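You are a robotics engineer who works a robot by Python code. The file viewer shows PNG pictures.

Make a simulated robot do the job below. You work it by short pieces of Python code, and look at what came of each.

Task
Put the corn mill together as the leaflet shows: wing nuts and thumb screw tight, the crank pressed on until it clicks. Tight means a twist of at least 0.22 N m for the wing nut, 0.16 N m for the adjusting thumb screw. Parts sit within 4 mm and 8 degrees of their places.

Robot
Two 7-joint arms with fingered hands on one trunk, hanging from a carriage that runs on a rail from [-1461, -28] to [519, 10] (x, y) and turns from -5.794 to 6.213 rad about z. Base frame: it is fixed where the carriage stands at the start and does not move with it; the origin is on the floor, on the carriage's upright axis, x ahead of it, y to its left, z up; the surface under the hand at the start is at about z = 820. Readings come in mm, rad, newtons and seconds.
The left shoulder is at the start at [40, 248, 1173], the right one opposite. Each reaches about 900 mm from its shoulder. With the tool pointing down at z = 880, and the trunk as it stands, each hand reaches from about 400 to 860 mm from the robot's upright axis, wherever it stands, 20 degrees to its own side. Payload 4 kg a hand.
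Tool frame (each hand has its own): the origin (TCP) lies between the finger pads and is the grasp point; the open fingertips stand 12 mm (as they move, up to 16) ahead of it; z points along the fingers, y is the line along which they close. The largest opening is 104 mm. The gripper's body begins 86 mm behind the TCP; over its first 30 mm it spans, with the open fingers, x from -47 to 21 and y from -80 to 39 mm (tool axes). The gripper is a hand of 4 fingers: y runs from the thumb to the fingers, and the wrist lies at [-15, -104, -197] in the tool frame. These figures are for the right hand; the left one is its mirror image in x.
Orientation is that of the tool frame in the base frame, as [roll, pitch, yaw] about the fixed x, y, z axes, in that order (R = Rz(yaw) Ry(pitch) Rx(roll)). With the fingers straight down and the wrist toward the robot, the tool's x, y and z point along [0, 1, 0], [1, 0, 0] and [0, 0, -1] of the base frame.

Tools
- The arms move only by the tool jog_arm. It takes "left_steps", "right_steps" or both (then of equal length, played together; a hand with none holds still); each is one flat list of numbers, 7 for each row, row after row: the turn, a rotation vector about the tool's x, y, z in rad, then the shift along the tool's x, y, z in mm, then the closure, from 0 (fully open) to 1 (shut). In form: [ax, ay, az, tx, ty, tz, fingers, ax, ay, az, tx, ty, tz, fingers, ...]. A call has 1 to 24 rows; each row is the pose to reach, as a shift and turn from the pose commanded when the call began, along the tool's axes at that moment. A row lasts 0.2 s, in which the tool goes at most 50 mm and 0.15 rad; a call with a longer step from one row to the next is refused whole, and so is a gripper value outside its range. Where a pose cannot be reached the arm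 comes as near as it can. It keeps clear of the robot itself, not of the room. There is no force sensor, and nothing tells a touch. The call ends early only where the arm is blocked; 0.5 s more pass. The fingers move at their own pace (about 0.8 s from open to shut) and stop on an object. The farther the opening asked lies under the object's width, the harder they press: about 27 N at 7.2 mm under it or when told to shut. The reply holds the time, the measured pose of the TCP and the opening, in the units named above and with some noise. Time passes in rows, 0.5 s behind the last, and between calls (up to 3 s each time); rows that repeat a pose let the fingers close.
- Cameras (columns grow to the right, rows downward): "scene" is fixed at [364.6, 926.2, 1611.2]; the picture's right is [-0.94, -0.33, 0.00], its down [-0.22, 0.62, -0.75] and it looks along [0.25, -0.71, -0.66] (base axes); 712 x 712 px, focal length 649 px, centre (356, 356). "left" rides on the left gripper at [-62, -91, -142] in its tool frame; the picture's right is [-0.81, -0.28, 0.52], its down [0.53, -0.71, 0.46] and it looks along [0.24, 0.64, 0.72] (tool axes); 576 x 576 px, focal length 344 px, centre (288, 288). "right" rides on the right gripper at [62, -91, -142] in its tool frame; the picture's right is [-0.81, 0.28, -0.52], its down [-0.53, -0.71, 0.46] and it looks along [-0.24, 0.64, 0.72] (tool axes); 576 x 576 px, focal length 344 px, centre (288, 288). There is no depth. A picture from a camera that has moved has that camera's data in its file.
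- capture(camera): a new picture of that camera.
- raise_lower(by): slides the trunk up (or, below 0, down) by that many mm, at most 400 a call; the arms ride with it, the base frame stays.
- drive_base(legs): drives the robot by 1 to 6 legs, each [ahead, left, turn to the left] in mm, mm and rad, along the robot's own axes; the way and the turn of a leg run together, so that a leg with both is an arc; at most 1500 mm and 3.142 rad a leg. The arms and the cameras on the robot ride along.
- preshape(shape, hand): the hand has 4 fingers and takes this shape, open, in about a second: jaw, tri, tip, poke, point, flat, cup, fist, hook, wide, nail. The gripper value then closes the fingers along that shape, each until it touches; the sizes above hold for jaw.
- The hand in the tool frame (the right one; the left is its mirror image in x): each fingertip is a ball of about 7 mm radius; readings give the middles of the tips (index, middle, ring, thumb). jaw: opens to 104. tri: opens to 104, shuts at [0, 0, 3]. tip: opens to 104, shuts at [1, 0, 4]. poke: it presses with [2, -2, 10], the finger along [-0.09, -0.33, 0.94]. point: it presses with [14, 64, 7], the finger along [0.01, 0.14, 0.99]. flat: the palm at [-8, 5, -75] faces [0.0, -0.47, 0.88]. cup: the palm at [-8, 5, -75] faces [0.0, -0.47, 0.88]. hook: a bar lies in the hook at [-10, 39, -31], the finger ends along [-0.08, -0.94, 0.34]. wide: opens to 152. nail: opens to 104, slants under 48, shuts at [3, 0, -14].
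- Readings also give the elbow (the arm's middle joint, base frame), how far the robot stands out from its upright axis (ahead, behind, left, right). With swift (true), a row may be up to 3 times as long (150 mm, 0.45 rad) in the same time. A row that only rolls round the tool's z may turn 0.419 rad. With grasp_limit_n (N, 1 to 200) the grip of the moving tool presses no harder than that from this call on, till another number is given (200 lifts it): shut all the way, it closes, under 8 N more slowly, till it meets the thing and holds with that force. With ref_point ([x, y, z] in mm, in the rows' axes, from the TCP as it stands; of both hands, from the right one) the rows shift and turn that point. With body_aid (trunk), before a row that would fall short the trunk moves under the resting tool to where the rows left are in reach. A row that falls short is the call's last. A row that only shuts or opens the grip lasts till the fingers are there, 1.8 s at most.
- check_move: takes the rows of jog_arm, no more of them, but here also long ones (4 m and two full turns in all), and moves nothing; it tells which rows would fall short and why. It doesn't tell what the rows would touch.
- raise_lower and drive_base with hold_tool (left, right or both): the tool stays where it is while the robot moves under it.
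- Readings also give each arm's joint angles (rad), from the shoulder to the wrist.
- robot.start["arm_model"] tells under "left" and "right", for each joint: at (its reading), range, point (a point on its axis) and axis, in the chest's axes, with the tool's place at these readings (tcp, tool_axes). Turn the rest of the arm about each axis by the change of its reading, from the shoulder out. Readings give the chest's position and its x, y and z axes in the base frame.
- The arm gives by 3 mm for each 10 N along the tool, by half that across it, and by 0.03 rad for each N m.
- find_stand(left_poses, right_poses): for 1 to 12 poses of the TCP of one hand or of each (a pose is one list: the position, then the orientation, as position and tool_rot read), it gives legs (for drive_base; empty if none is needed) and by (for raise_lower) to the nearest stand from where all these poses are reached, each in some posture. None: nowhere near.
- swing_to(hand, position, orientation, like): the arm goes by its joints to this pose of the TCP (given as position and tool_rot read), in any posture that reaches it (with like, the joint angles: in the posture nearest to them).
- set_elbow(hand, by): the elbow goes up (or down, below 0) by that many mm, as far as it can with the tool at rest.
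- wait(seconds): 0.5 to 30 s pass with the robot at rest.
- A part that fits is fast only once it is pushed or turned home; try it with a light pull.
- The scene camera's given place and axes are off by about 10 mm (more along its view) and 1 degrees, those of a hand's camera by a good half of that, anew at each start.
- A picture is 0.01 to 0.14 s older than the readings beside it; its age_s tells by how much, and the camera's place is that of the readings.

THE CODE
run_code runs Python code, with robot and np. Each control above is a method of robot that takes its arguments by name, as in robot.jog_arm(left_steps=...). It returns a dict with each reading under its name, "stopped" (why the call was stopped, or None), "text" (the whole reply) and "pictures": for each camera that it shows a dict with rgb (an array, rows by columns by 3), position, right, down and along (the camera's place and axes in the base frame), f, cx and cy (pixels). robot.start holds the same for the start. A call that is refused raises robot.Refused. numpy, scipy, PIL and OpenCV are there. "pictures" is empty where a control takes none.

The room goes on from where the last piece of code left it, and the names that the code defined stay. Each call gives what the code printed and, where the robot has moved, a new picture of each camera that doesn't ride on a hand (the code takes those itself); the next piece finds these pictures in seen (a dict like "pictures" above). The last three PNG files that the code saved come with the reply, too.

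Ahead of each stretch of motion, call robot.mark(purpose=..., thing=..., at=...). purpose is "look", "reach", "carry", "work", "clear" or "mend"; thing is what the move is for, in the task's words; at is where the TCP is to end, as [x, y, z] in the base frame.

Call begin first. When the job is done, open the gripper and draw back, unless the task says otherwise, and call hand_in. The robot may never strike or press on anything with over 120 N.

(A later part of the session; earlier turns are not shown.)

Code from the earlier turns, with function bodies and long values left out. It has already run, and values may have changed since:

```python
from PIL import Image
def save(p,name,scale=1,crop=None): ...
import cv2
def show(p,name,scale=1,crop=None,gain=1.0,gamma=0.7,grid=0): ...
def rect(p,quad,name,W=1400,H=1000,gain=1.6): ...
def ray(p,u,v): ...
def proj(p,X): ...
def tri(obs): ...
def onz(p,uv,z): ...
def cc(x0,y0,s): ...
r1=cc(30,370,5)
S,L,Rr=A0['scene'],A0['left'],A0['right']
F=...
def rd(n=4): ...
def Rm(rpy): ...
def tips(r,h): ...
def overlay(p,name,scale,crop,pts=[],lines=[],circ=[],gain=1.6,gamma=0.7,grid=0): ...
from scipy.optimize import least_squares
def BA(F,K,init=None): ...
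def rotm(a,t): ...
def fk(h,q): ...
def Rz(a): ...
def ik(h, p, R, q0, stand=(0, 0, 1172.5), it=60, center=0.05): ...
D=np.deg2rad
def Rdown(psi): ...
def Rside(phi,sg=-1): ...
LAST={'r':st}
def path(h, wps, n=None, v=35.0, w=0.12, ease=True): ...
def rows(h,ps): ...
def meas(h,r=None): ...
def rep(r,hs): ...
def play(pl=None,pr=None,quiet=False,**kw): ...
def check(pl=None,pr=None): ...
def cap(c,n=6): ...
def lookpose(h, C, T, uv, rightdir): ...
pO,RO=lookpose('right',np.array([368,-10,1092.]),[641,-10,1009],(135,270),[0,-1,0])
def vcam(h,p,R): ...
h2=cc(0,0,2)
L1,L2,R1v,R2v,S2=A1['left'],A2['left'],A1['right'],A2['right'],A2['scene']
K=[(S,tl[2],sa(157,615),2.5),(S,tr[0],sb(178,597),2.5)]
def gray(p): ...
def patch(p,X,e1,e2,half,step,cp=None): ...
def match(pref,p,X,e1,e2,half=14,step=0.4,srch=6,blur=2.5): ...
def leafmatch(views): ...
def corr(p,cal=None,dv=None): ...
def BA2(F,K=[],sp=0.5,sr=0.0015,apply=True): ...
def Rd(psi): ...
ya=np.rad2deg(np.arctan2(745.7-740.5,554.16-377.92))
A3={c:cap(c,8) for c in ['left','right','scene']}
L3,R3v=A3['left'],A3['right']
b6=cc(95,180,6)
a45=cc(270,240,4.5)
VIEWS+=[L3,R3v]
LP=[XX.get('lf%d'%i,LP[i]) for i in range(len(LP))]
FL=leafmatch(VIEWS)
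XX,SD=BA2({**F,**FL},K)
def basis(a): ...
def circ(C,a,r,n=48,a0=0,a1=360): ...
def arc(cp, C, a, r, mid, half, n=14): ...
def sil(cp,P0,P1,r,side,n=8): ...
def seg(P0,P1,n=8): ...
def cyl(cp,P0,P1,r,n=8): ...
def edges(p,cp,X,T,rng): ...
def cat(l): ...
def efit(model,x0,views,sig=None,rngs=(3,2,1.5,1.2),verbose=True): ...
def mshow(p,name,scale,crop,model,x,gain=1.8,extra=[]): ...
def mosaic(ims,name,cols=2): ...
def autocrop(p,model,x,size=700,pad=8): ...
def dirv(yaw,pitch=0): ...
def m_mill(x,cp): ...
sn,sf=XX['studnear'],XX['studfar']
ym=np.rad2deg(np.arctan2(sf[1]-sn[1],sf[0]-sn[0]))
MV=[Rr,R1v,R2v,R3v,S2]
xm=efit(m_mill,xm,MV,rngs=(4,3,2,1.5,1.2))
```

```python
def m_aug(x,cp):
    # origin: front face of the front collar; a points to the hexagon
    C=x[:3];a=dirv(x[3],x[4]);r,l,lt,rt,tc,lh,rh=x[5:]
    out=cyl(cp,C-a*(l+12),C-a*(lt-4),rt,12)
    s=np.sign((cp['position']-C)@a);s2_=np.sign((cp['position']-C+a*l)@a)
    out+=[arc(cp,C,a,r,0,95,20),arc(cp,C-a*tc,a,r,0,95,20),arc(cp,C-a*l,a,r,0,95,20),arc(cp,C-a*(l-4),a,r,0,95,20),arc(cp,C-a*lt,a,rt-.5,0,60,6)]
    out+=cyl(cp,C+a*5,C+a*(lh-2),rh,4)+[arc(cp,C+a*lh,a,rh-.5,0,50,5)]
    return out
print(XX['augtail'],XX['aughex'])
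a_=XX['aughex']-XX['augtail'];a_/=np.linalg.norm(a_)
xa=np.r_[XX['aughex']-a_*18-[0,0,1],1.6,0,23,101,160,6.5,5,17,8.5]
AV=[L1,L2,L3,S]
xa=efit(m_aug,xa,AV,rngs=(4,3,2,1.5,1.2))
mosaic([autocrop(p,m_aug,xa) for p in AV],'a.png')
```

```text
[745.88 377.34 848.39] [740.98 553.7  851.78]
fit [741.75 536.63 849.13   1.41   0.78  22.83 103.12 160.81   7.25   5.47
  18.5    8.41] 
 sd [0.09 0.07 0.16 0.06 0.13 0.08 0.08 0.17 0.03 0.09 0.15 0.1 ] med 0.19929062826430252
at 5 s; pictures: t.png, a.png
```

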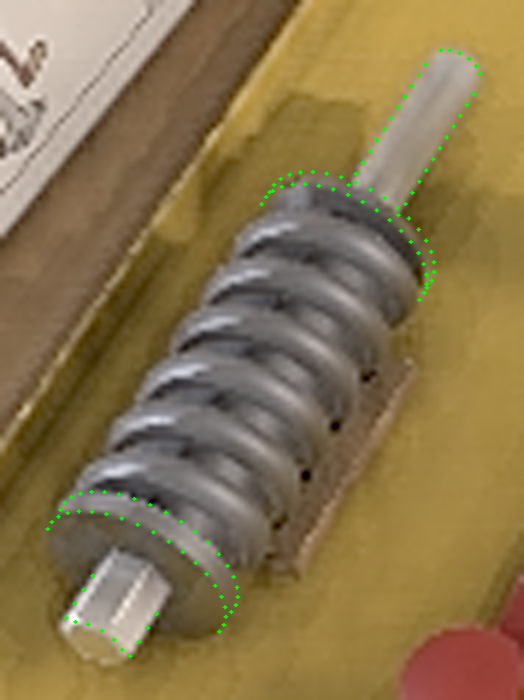

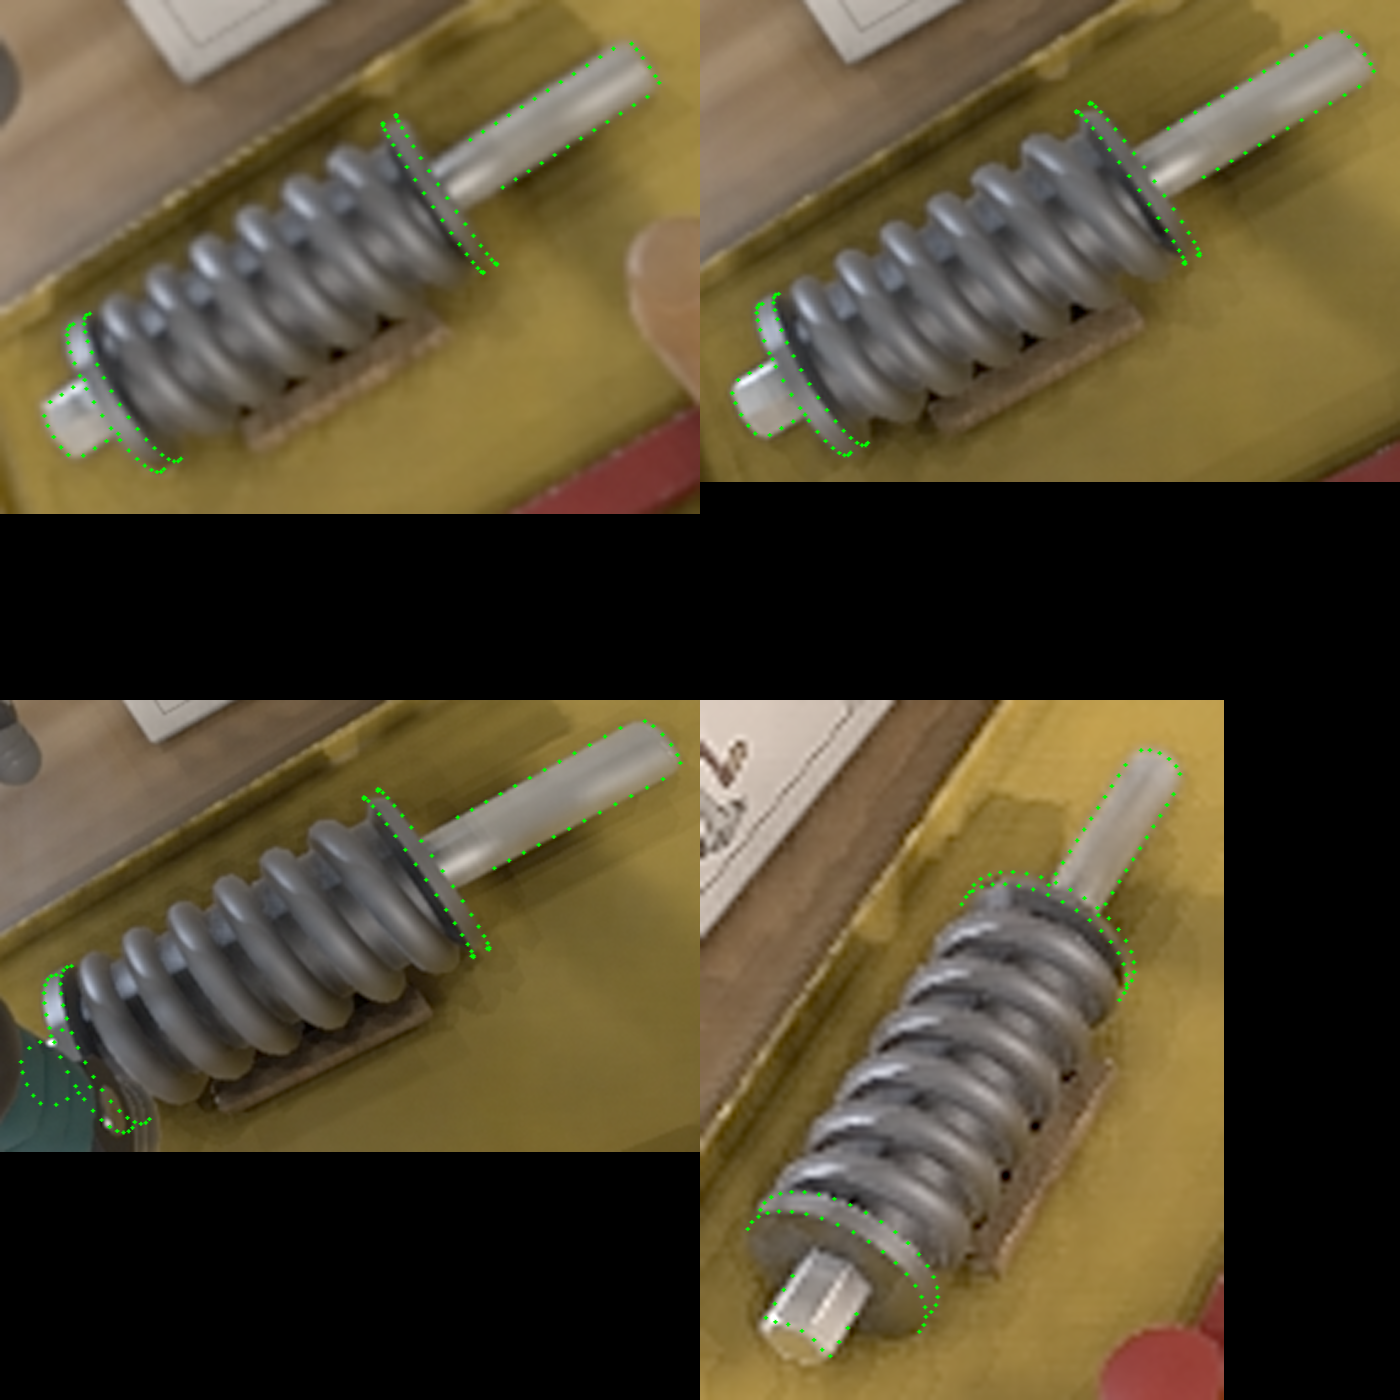

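```python
print(LAST['r']['left_fingertips'])
pg=np.array([743.2,502,850.])
pl=path('left',[(pg,Rd(1.4),0.33)],n=4)
r=play(pl)
G0=cap('left',4)
r=play([(pg,Rd(1.4),1.0)])
print(r['left_fingertips'])
G1=cap('left',6)
mosaic([mshow(G0,'/tmp/t.png',2,(200,100,576,480),m_aug,xa),mshow(G1,'/tmp/t.png',2,(200,100,576,480),m_aug,xa)],'a.png')
import os
os.remove('/tmp/t.png')
```

```text
[[-6.3, 42.1, 3.6], [11.0, 41.1, 4.2], [26.9, 42.5, 0.1], [-0.5, -42.7, 3.7]]
left t 6.4 pos [743.4 501.  850.6] d [ 0.2 -1.   0.6] drot(deg) [0.11 0.15 0.1 ] gap 72.7 q [ 1.09  0.58 -0.56  0.57  0.91 -0.95 -0.24]
left t 8.9 pos [742.5 502.6 850.8] d [-0.7  0.6  0.8] drot(deg) [ 0.11  0.32 -0.01] gap 36.9 q [ 1.09  0.58 -0.56  0.57  0.91 -0.95 -0.25]
[[-6.3, 27.7, 4.5], [10.8, 27.9, 4.4], [26.9, 28.0, -0.2], [0.5, -27.4, 3.1]]
at 9 s; pictures: scene, a.png
```

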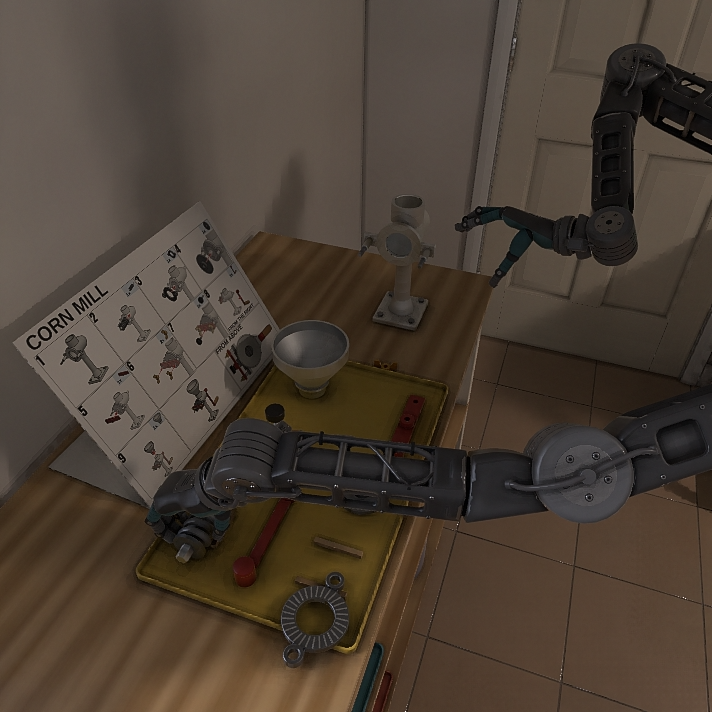

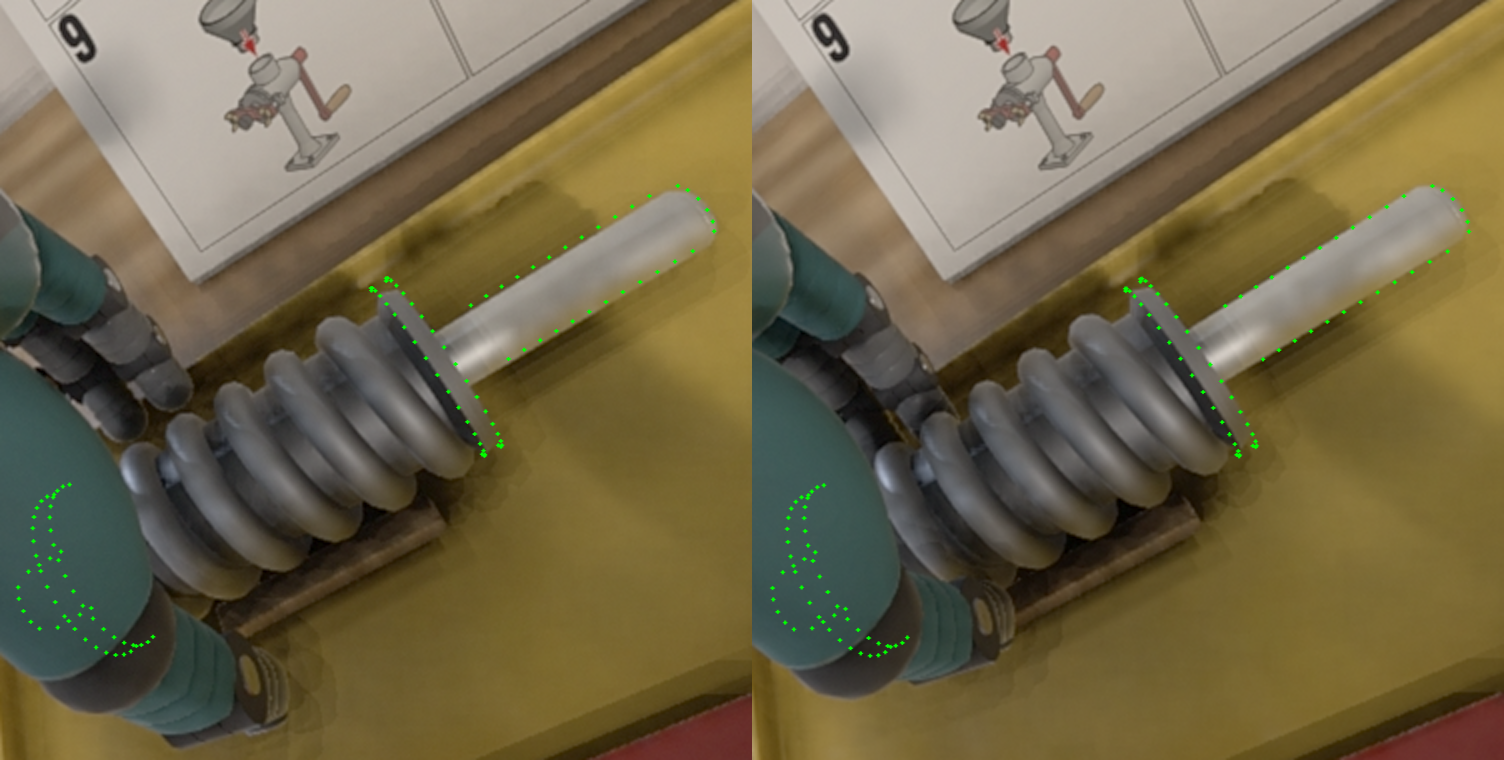

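```python
def mshow(p,name,scale,crop,model,x,gain=1.8,extra=[],gamma=0.7):
    cp=corr(p);x0,y0,x1,y1=crop
    a=cv2.resize(p['rgbf'][y0:y1,x0:x1],None,fx=scale,fy=scale,interpolation=cv2.INTER_CUBIC)
    a=(np.clip(a*gain/255,0,1)**gamma*255).astype(np.uint8).copy()
    for X,T in (model(x,cp) if model else [])+extra:
        for q in (proj(cp,X)-crop[:2])*scale-.5:
            if np.abs(q).max()<1e4: cv2.circle(a,(int(q[0]*16),int(q[1]*16)),20,(0,255,0),-1,cv2.LINE_AA,4)
    if name: Image.fromarray(a).save(name)
    return a
def autocrop(p,model,x,size=700,pad=8,gain=1.8,draw=True):
    cp=corr(p);uv=proj(cp,cat(model(x,cp))[0]);H=p['rgb'].shape[0]
    lo=np.clip(uv.min(0)-pad,0,H-2).astype(int);hi=np.clip(uv.max(0)+pad,2,H).astype(int);crop=(lo[0],lo[1],hi[0],hi[1])
    return mshow(p,None,size/max(hi-lo),crop,model if draw else None,x,gain)
MC=xm[:3].copy();MY=xm[3];MA=dirv(MY);MB=np.cross(MA,[0,0,1.]);UP=np.array([0,0,1.])
def MP(s,b=0,z=0): return MC+MA*s+MB*b+UP*z
pl=path('left',[(pg+[0,0,45],None,1),([720,440,985],None,1),([660,300,1012],Rd(MY),1),(MP(150,0,1.5),Rd(MY),1)],v=42)
print(len(pl));check(pl)
robot.mark(purpose='carry',thing='auger',at=MP(22).tolist())
r=play(pl);print(r['left_fingertips'])
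A4={c:cap(c,8) for c in ['left','right','scene']}
show(A4['left'],'a.png',2,gain=1.6);show(A4['right'],'b.png',2,gain=1.6)
```

```text
14
left every row is in reach
left fingertips at the last pose, as now bent (base frame): [[668.0, 90.0, 1006.0], [667.0, 107.0, 1006.0], [667.0, 123.0, 1010.0], [613.0, 95.0, 1007.0]]
left t 12.1 pos [ 638.8   96.5 1010.2] d [-1.43  0.78  0.99] drot(deg) [-0.23 -0.04  0.13] gap 3.4 q [ 1.09  0.37 -0.83  1.61  0.56 -1.66  0.79]
[[-6.6, 11.7, 4.4], [11.6, 10.0, 4.4], [28.1, 16.5, 0.0], [0.4, -8.6, 2.9]]
at 12 s; pictures: scene, a.png, b.png
```

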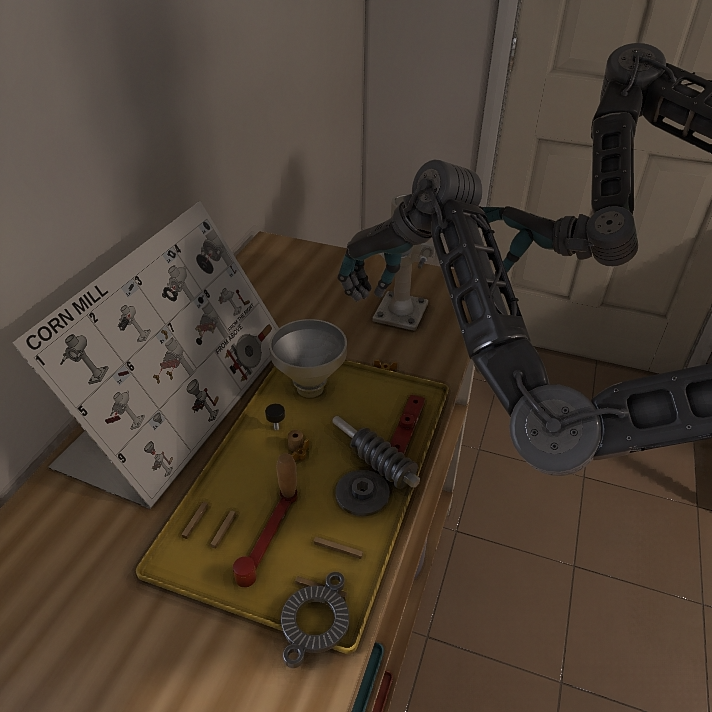

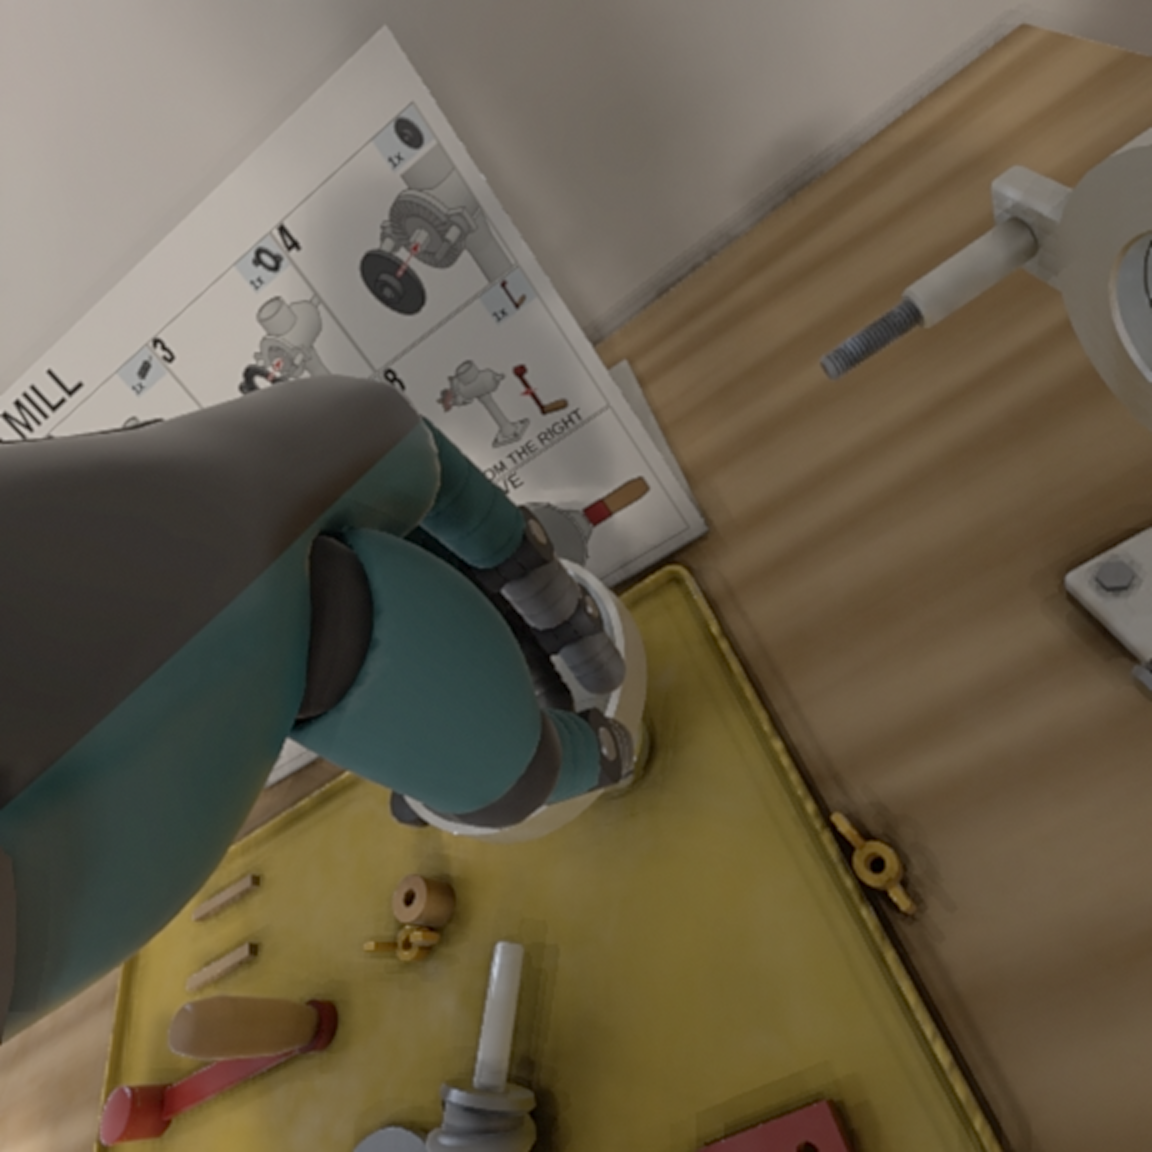

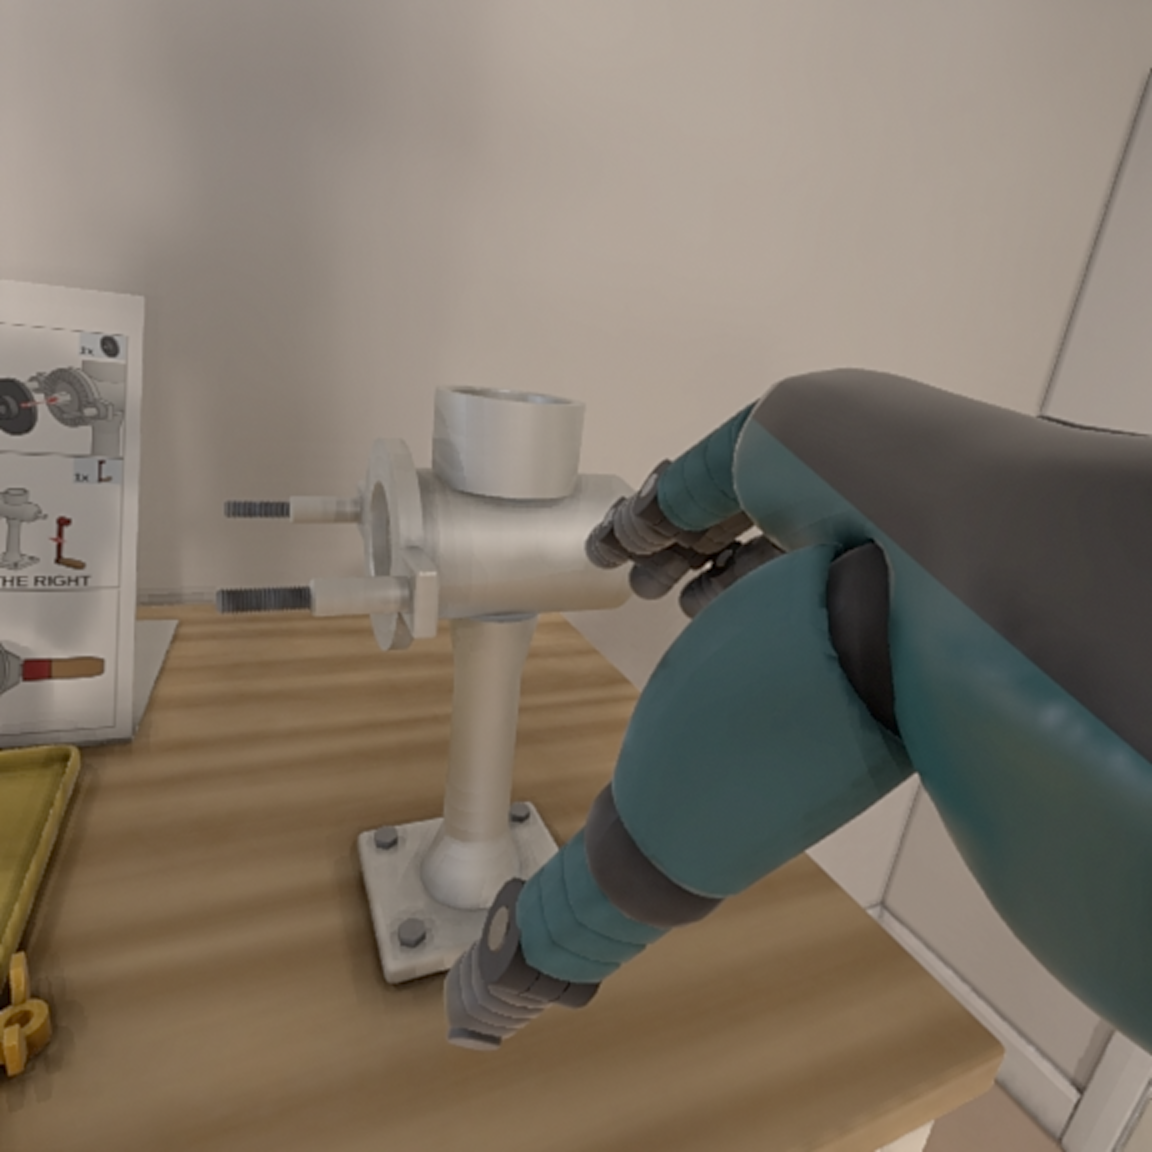

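```python
A5={c:cap(c,8) for c in ['left','right','scene']}
a=mshow(A5['scene'],None,3.3,(240,310,470,580),None,None,1.4);b=mshow(S,None,3.3,(240,310,470,580),None,None,1.4)
mosaic([a,b],'a.png')
show(A5['left'],'b.png',3,(40,380,576,576),gain=1.8)
print(np.abs(A5['scene']['rgbf']-A4['scene']['rgbf']).max())
```

```text
2.0
at 12 s; pictures: a.png, b.png
```

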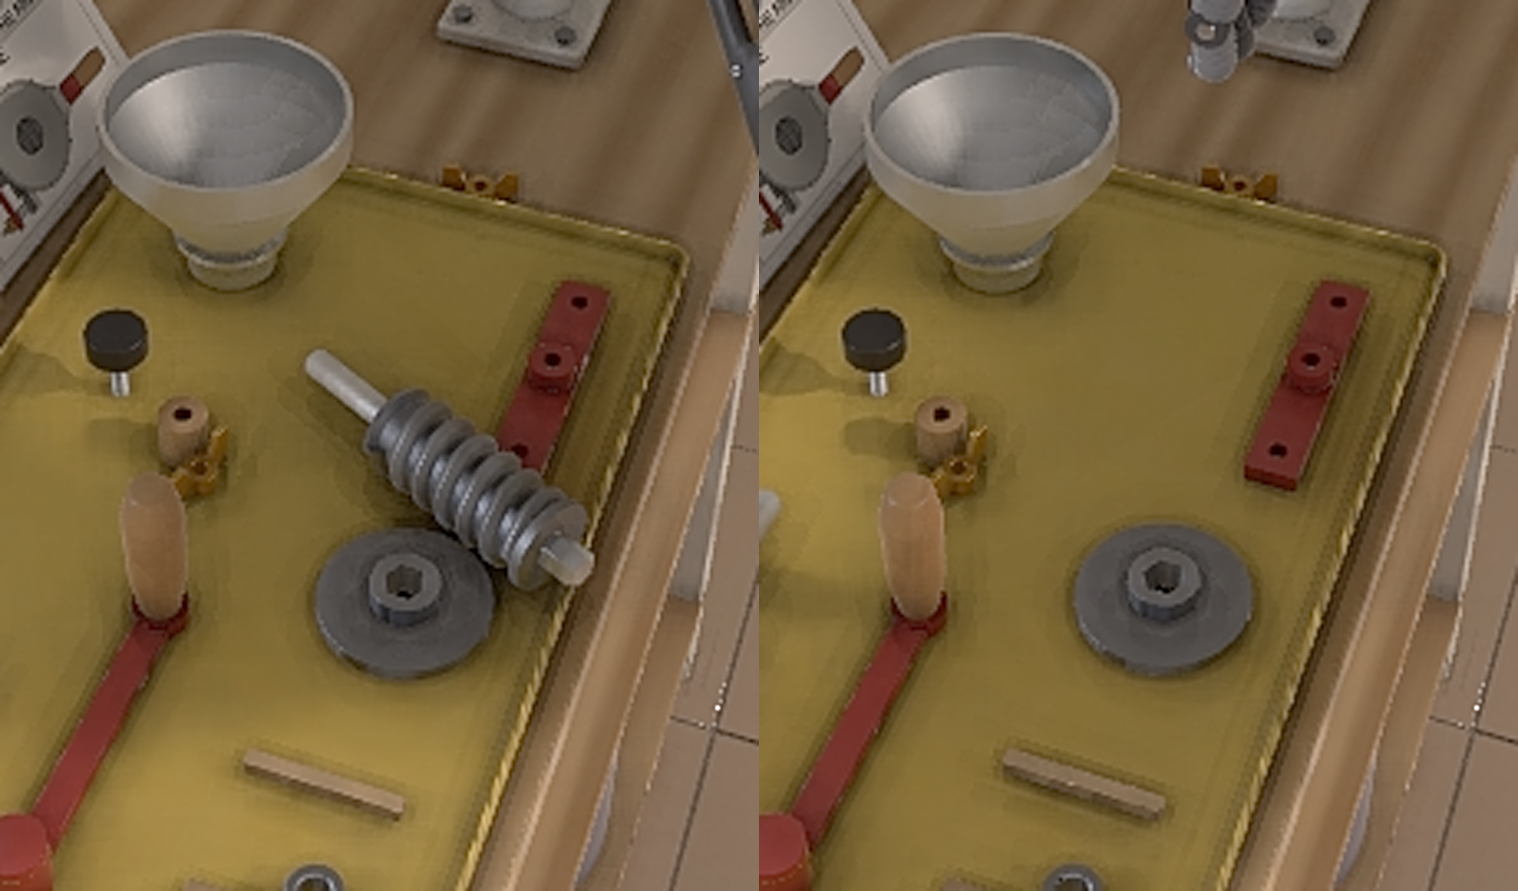

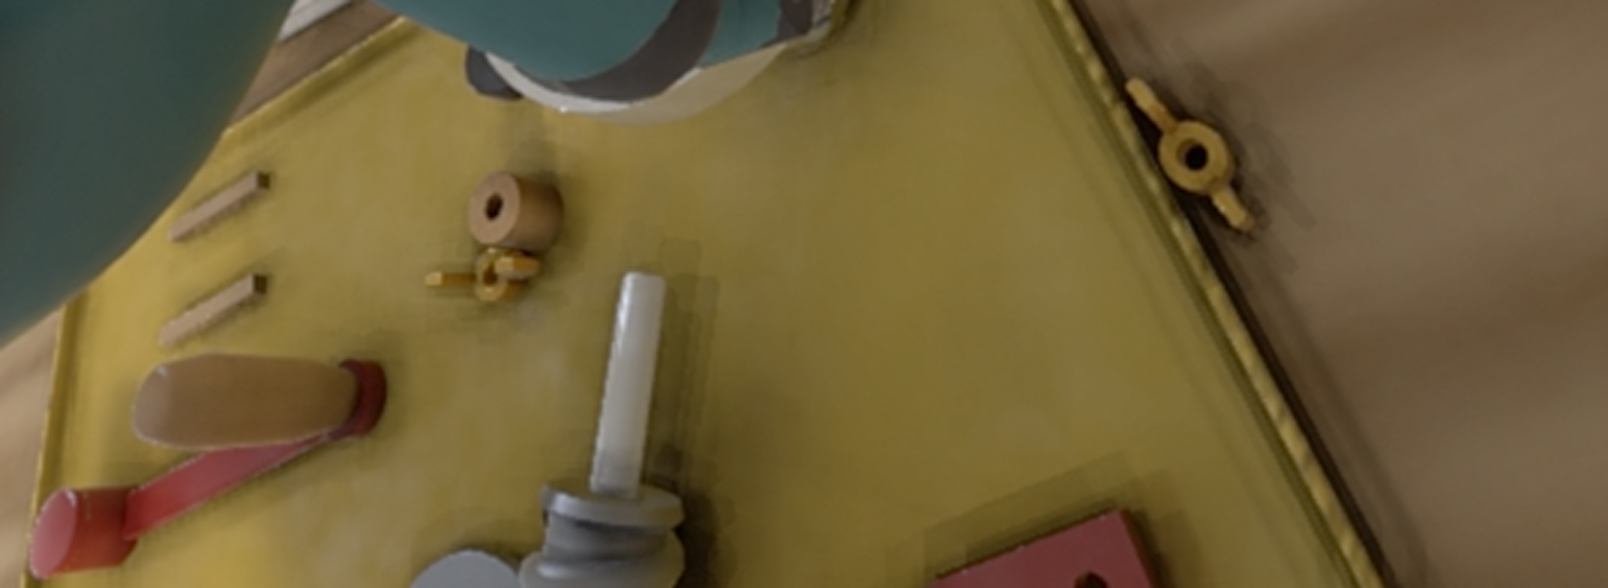

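```python
r=robot.wait(seconds=0.5);LAST['r']=r;print(r['text'])
A5={c:cap(c,8) for c in ['left','right','scene']}
print(np.abs(A5['scene']['rgbf']-A4['scene']['rgbf'])[400:520,320:430].max())
L5,R5,S5=A5['left'],A5['right'],A5['scene']
a=mshow(S5,None,7,(320,400,440,520),None,None,1.4)
b=mshow(L5,None,3,(276,30,576,330),None,None,1.8)
mosaic([a,b],'a.png')
show(L5,'b.png',3,(40,380,576,576),gain=1.8)
```

```text
time: 12.6
left_position: [639.0, 97.0, 1009.9]
left_tool_rot: [3.141, 0.004, 1.591]
left_finger_gap: 0.2
left_shape: jaw
left_fingertips: [[-6.1, 6.4, 4.2], [10.9, 3.9, 2.9], [28.0, 6.5, 0.8], [1.3, -3.3, 2.1]]
left_joint angles: [1.089, 0.375, -0.829, 1.607, 0.567, -1.653, 0.794]
left_elbow: [323.3, 348.1, 1048.6]
right_position: [507.3, -85.0, 1003.6]
right_tool_rot: [2.536, -0.51, 1.24]
right_finger_gap: 103.8
right_shape: jaw
right_fingertips: [[5.8, 57.5, 3.1], [-11.1, 59.4, 4.0], [-28.2, 59.2, -0.1], [0.1, -59.0, 1.9]]
right_joint angles: [1.808, 0.571, -2.07, 2.339, -2.861, 1.763, -0.55]
right_elbow: [322.5, -402.3, 1229.4]
trunk travel left (down, up): [-375.0, 388.0]
robot x, y, heading: [2.3, 1.1, 0.004]
stands out: [685.0, 94.0, 426.0, 477.0]
chest position: [-0.3, 0.6, 1175.0]
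chest axes: [[1.0, 0.0, 0.0], [0.0, 1.0, 0.0], [0.0, 0.0, 1.0]]
14.75
at 13 s; pictures: scene, a.png, b.png
```

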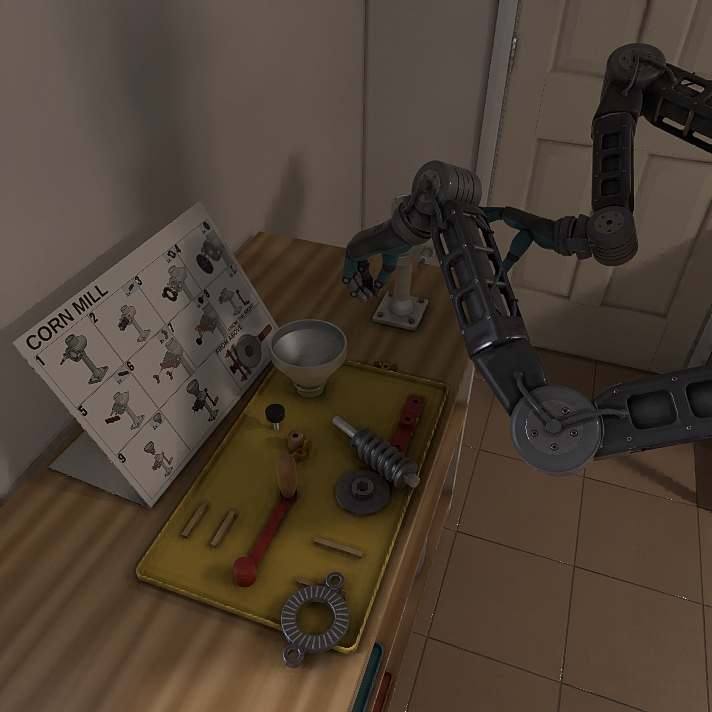

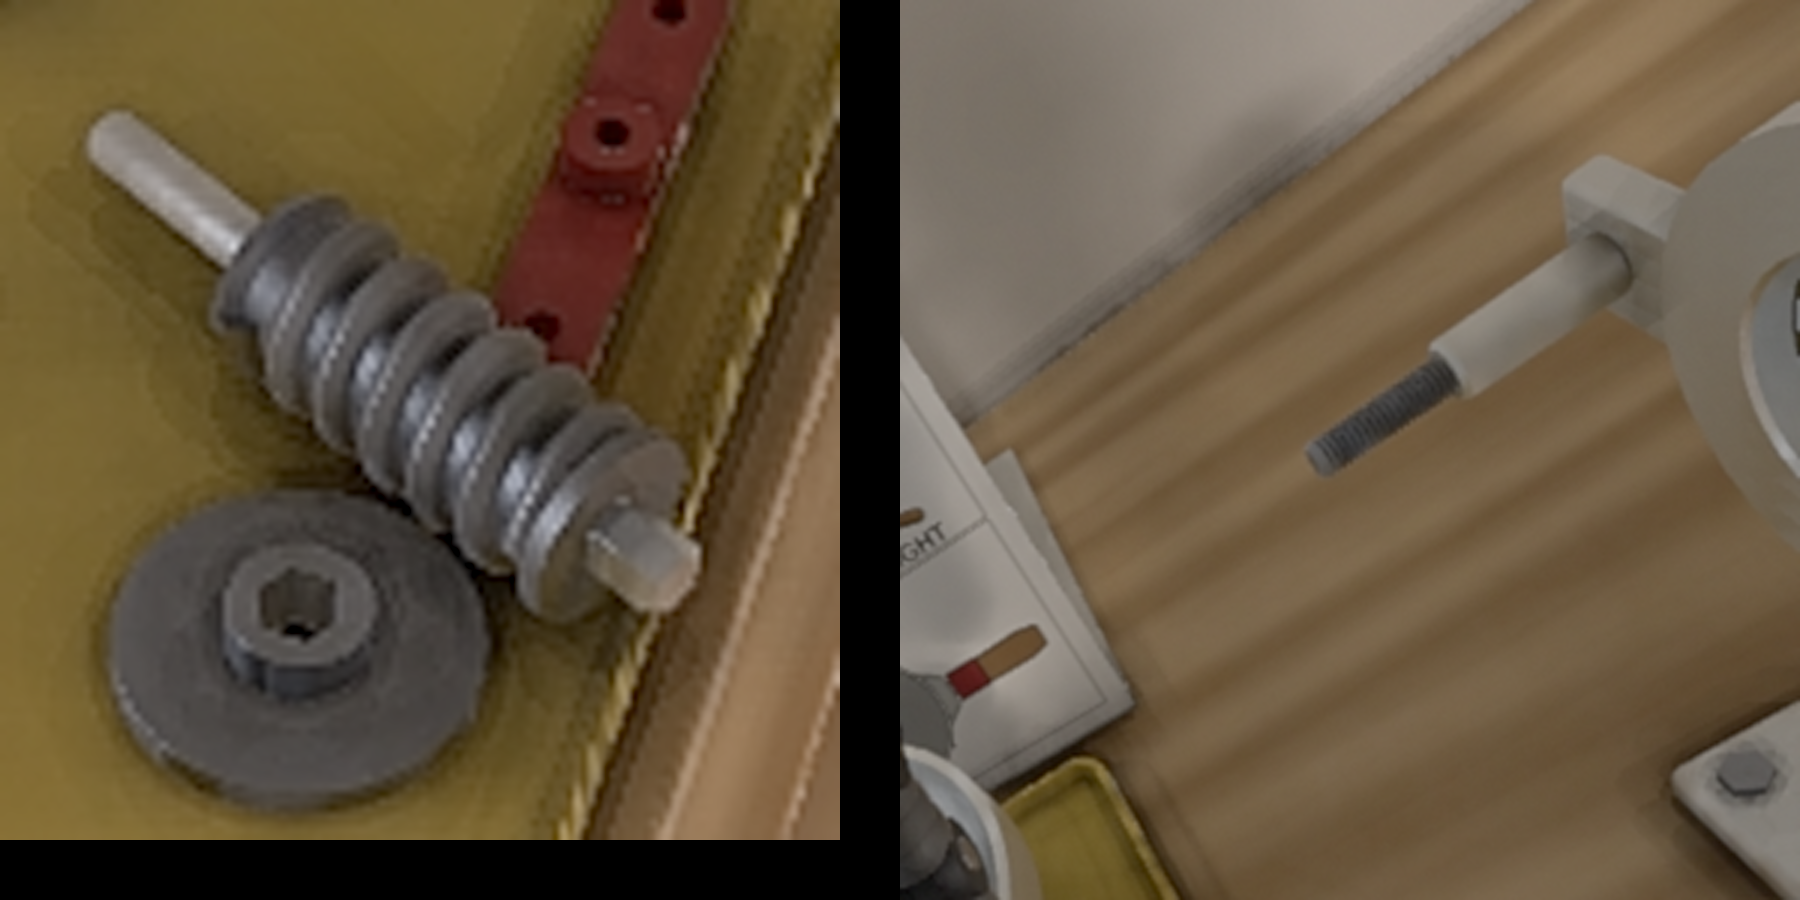

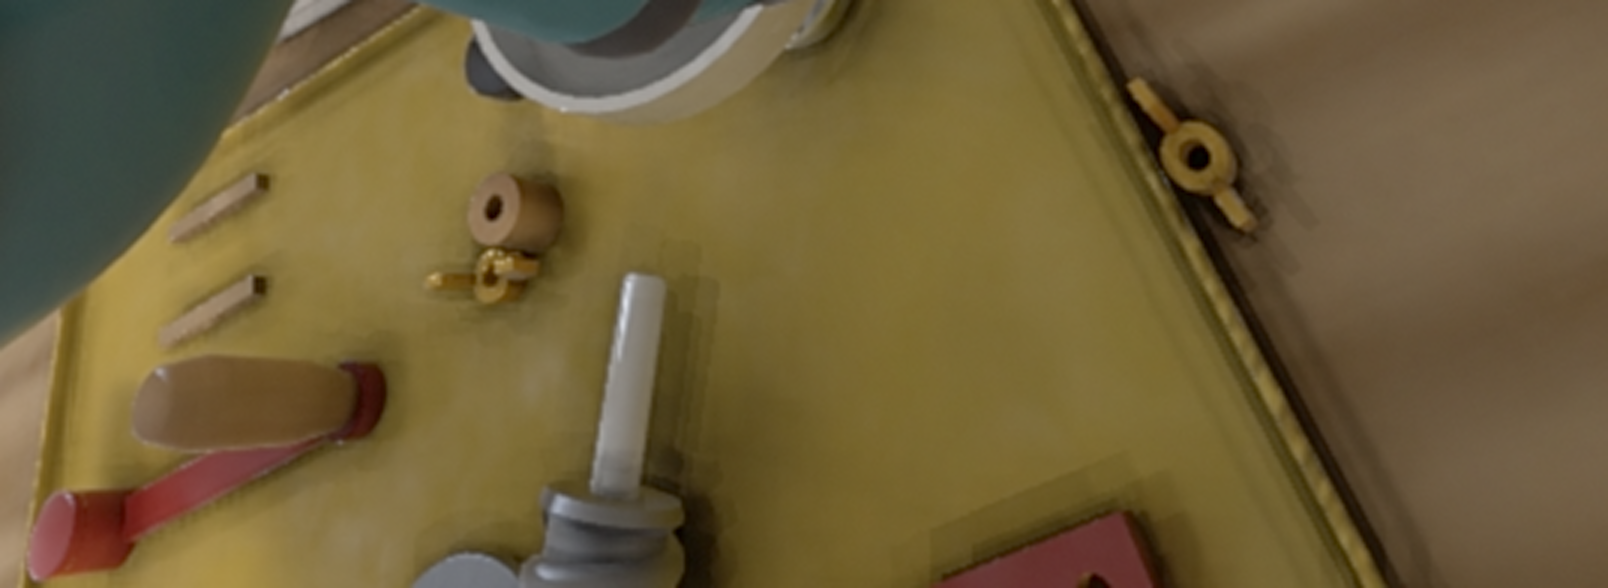

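```python
m3=lambda X,Y:np.array([276+(X-900)/3,30+Y/3]);b3=cc(40,380,3);s7=cc(320,400,7)
F['studfar'].append((L5,m3(1320,460)));F['bolt3'].append((L5,m3(1745,771)));F['leafBR'].append((L5,m3(1136,706)))
F['wn2'].append((L5,b3(1200,155)));F['holder'].append((L5,b3(493,208)))
VIEWS+=[L5,G0];FL=leafmatch(VIEWS)
XX,SD=BA2({**F,**FL},K)
for k in ['studfar','studnear','bolt3','wn2','holder','leafBL','leafBR']: print(k,XX[k],SD[k],[np.round(proj(corr(p),XX[k])-uv,1).tolist() for p,uv in F[k]])
xm=efit(m_mill,xm,MV,rngs=(3,2,1.5,1.2))
t_,e=tri([(corr(S5),s7(108,133)),(corr(L5),b3(644,276))]);print(t_,e)
c_,e=tri([(corr(S5),s7(283,265)),(corr(L5),b3(613,503))]);print(c_,e)
hx=onz(corr(S5),s7(672,578),848);print(hx)
a_=hx-t_;a_/=np.linalg.norm(a_)
xb=np.r_[hx-a_*18.5,np.rad2deg(np.arctan2(-a_[0],a_[1])),0,22.5,xa[6:]]
xb=efit(m_aug,xb,[S5,L5],sig=[20]*5+[.1]*7,rngs=(4,3,2,1.5,1.2))
mosaic([autocrop(p,m_aug,xb) for p in [S5,L5]],'a.png')
```

```text
scene [  7.77  -9.63 -19.15] [ 1.18 -3.03  1.48] sd [1.8  2.04 2.17] [2.09 2.19 4.12]
left [10.35 -8.24  8.34] [-6.37  2.15  2.62] sd [2.13 1.77 1.74] [3.34 2.14 2.13]
right [-3.17  6.49  1.35] [ 0.04 -2.13  6.8 ] sd [2.31 2.14 1.97] [2.41 1.93 3.47]
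cost 42.38933076896622 n 415
studfar [ 695.14    1.36 1007.22] [2.05 3.31 2.38] [[0.3, 0.3], [0.2, 0.1], [-0.1, -0.5], [-0.2, -0.1], [0.1, 0.1], [0.1, -0.0]]
studnear [ 587.33   -0.37 1007.62] [2.02 3.31 2.39] [[-0.0, 0.1], [-0.3, -0.3], [0.2, 0.2], [0.0, -0.0]]
bolt3 [675.14 -66.53 837.69] [2.27 3.39 2.54] [[0.5, -0.0], [0.0, 0.3], [-0.4, -0.1], [0.1, -0.0]]
wn2 [616.49  73.62 831.98] [2.17 3.33 2.72] [[0.0, 0.1], [0.6, 0.6], [-0.4, 0.1]]
holder [691.44 301.94 851.58] [2.15 3.28 2.5 ] [[0.1, 0.1], [-0.0, 0.2], [-0.0, -0.2], [0.0, -0.0]]
leafBL [839.36 486.25 825.71] [2.37 3.25 2.7 ] [[0.0, 0.2], [-0.5, 0.2], [-0.2, -0.2], [0.3, -0.3], [0.0, 0.1]]
leafBR [821.89  66.49 822.2 ] [2.49 3.34 2.63] [[-0.3, -0.1], [0.5, 0.2], [-0.7, 0.3], [0.1, -0.1], [0.0, -0.6]]
fit [ 642.7   -54.72 1007.21    1.01   53.95    3.34    6.02   30.05   54.55
   24.71   41.95   50.14   61.94   29.99   25.     29.  ] 
 sd [ 0.03  0.03  0.04  0.03  0.03  0.02  0.03  0.06  0.06  0.12  0.08  0.05
  0.05  0.03  0.06 50.  ] med 0.2176972133712464
[646.74 244.76 849.66] [array([-0.3, -0.2]), array([0.2, 0.6])]
[593.73 269.53 850.33] [array([0.1, 0. ]), array([-0.1, -0.3])]
[487.53 321.33 848.  ]
fit [503.54 315.24 848.52  63.78  -0.14  21.62 103.12 160.28   7.05   5.49
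  18.53   8.45] 
 sd [0.09 0.19 0.27 0.08 0.13 0.1  0.09 0.17 0.07 0.09 0.1  0.1 ] med 0.18546664030388363
at 13 s; pictures: a.png
```

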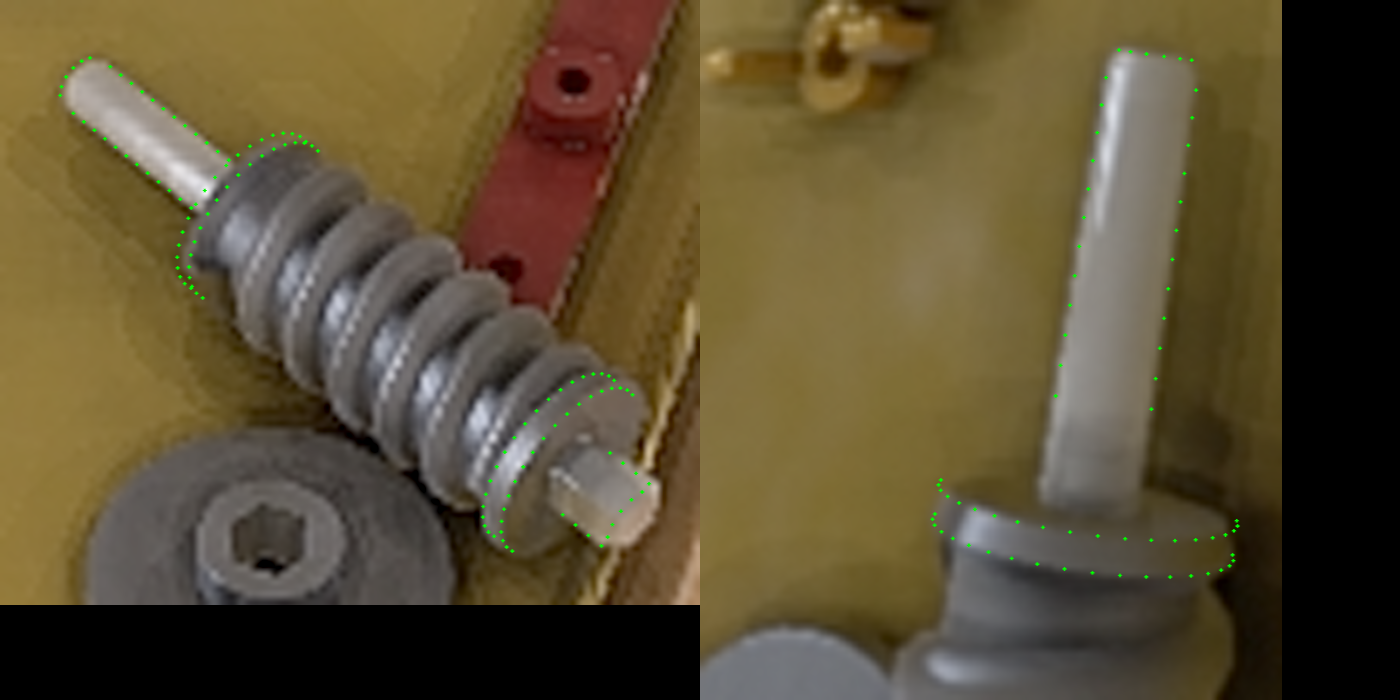

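```python
MC=xm[:3].copy();MY=xm[3];MA=dirv(MY);MB=np.cross(MA,[0,0,1.])
ab=dirv(xb[3]);pg=xb[:3]-ab*56;pg[2]=846;print(pg)
q=np.array(LAST['r']['left_joint angles'])
for stand in [(0,0,1175),(0,0.3,1175),(0,0,1275),(-60,0,1175)]:
    print(stand,ik('left',pg,Rd(xb[3]),q,stand),ik('left',pg+[0,0,100],Rd(xb[3]),q,stand)[1:3])
pl=path('left',[([600,230,990],Rd(40),.4),(pg+[0,0,75],Rd(xb[3]),.45),(pg,None,None)])
check(pl)
```

```text
[553.77 290.5  846.  ]
(0, 0, 1175) (array([ 0.85,  0.75, -1.01,  1.77,  0.45, -1.9 ,  1.82]), np.float64(2.6441743367083e-13), np.float64(0.10995991459025345), array([ 242.48,  449.4 , 1017.55])) (np.float64(3.6368965596853104e-13), np.float64(0.11450529134529686))
(0, 0.3, 1175) (array([ 0.97,  0.31, -1.11,  1.45,  0.32, -1.81,  1.64]), np.float64(4.738231131155129e-13), np.float64(0.19562226094771273), array([ 201.86,  397.95, 1008.05])) (np.float64(1.3590960493216628e-13), np.float64(0.11489663095729052))
(0, 0, 1275) (array([ 0.59,  0.61, -0.87,  1.62,  0.19, -1.74,  1.76]), np.float64(4.4271873419622007e-13), np.float64(0.2637911577311285), array([ 212.18,  415.28, 1054.31])) (np.float64(2.6441743367083e-13), np.float64(0.10995991459025345))
(-60, 0, 1175) (array([ 0.89,  0.6 , -0.96,  1.52,  0.37, -1.83,  1.69]), np.float64(3.8600916181591367e-13), np.float64(0.18088677480774784), array([ 210.34,  410.83, 1012.56])) (np.float64(2.548807836066544e-13), np.float64(0.098957623466154))
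left every row is in reach
left fingertips at the last pose, as now bent (base frame): [[561.0, 293.0, 843.0], [545.0, 298.0, 844.0], [531.0, 308.0, 846.0], [551.0, 288.0, 845.0]]
at 13 s; pictures: scene
```

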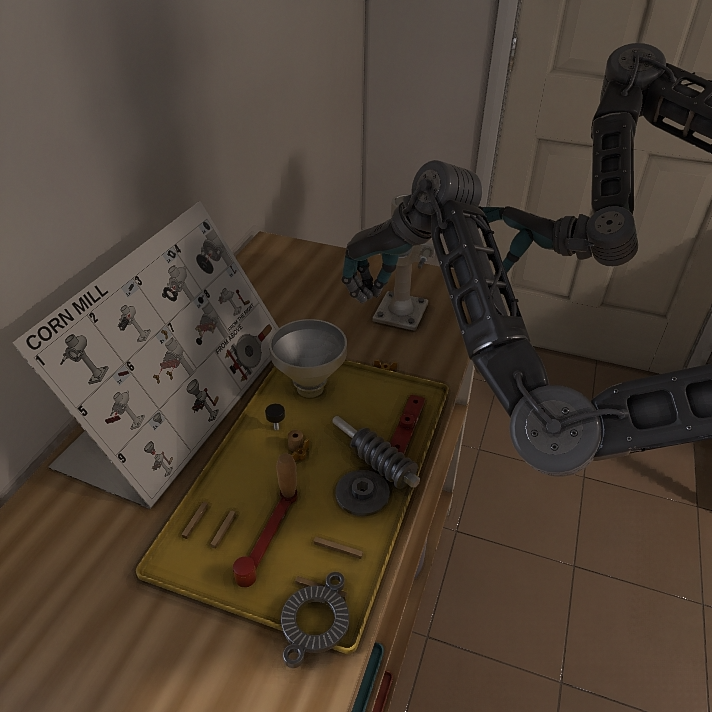

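```python
robot.mark(purpose='mend',thing='auger',at=pg.tolist())
r=play(path('left',[([595,225,985],Rd(42),.42),(pg+[0,0,62],Rd(xb[3]),.45)],w=0.135))
print(r['left_fingertips'])
A6={c:cap(c,8) for c in ['left','scene']};L6=A6['left']
mshow(L6,'a.png',2.2,(0,0,576,576),m_aug,xb)
```

```text
left t 15.1 pos [555.  289.3 908.4] d [ 1.23 -1.2   0.4 ] drot(deg) [-0.21  0.04  0.29] gap 58.2 q [ 0.94  0.75 -0.96  1.83  0.52 -2.01  1.78]
[[-6.2, 36.5, 4.4], [10.7, 35.8, 4.0], [27.1, 36.6, 0.5], [-0.1, -37.1, 3.2]]
at 15 s; pictures: scene, a.png
```

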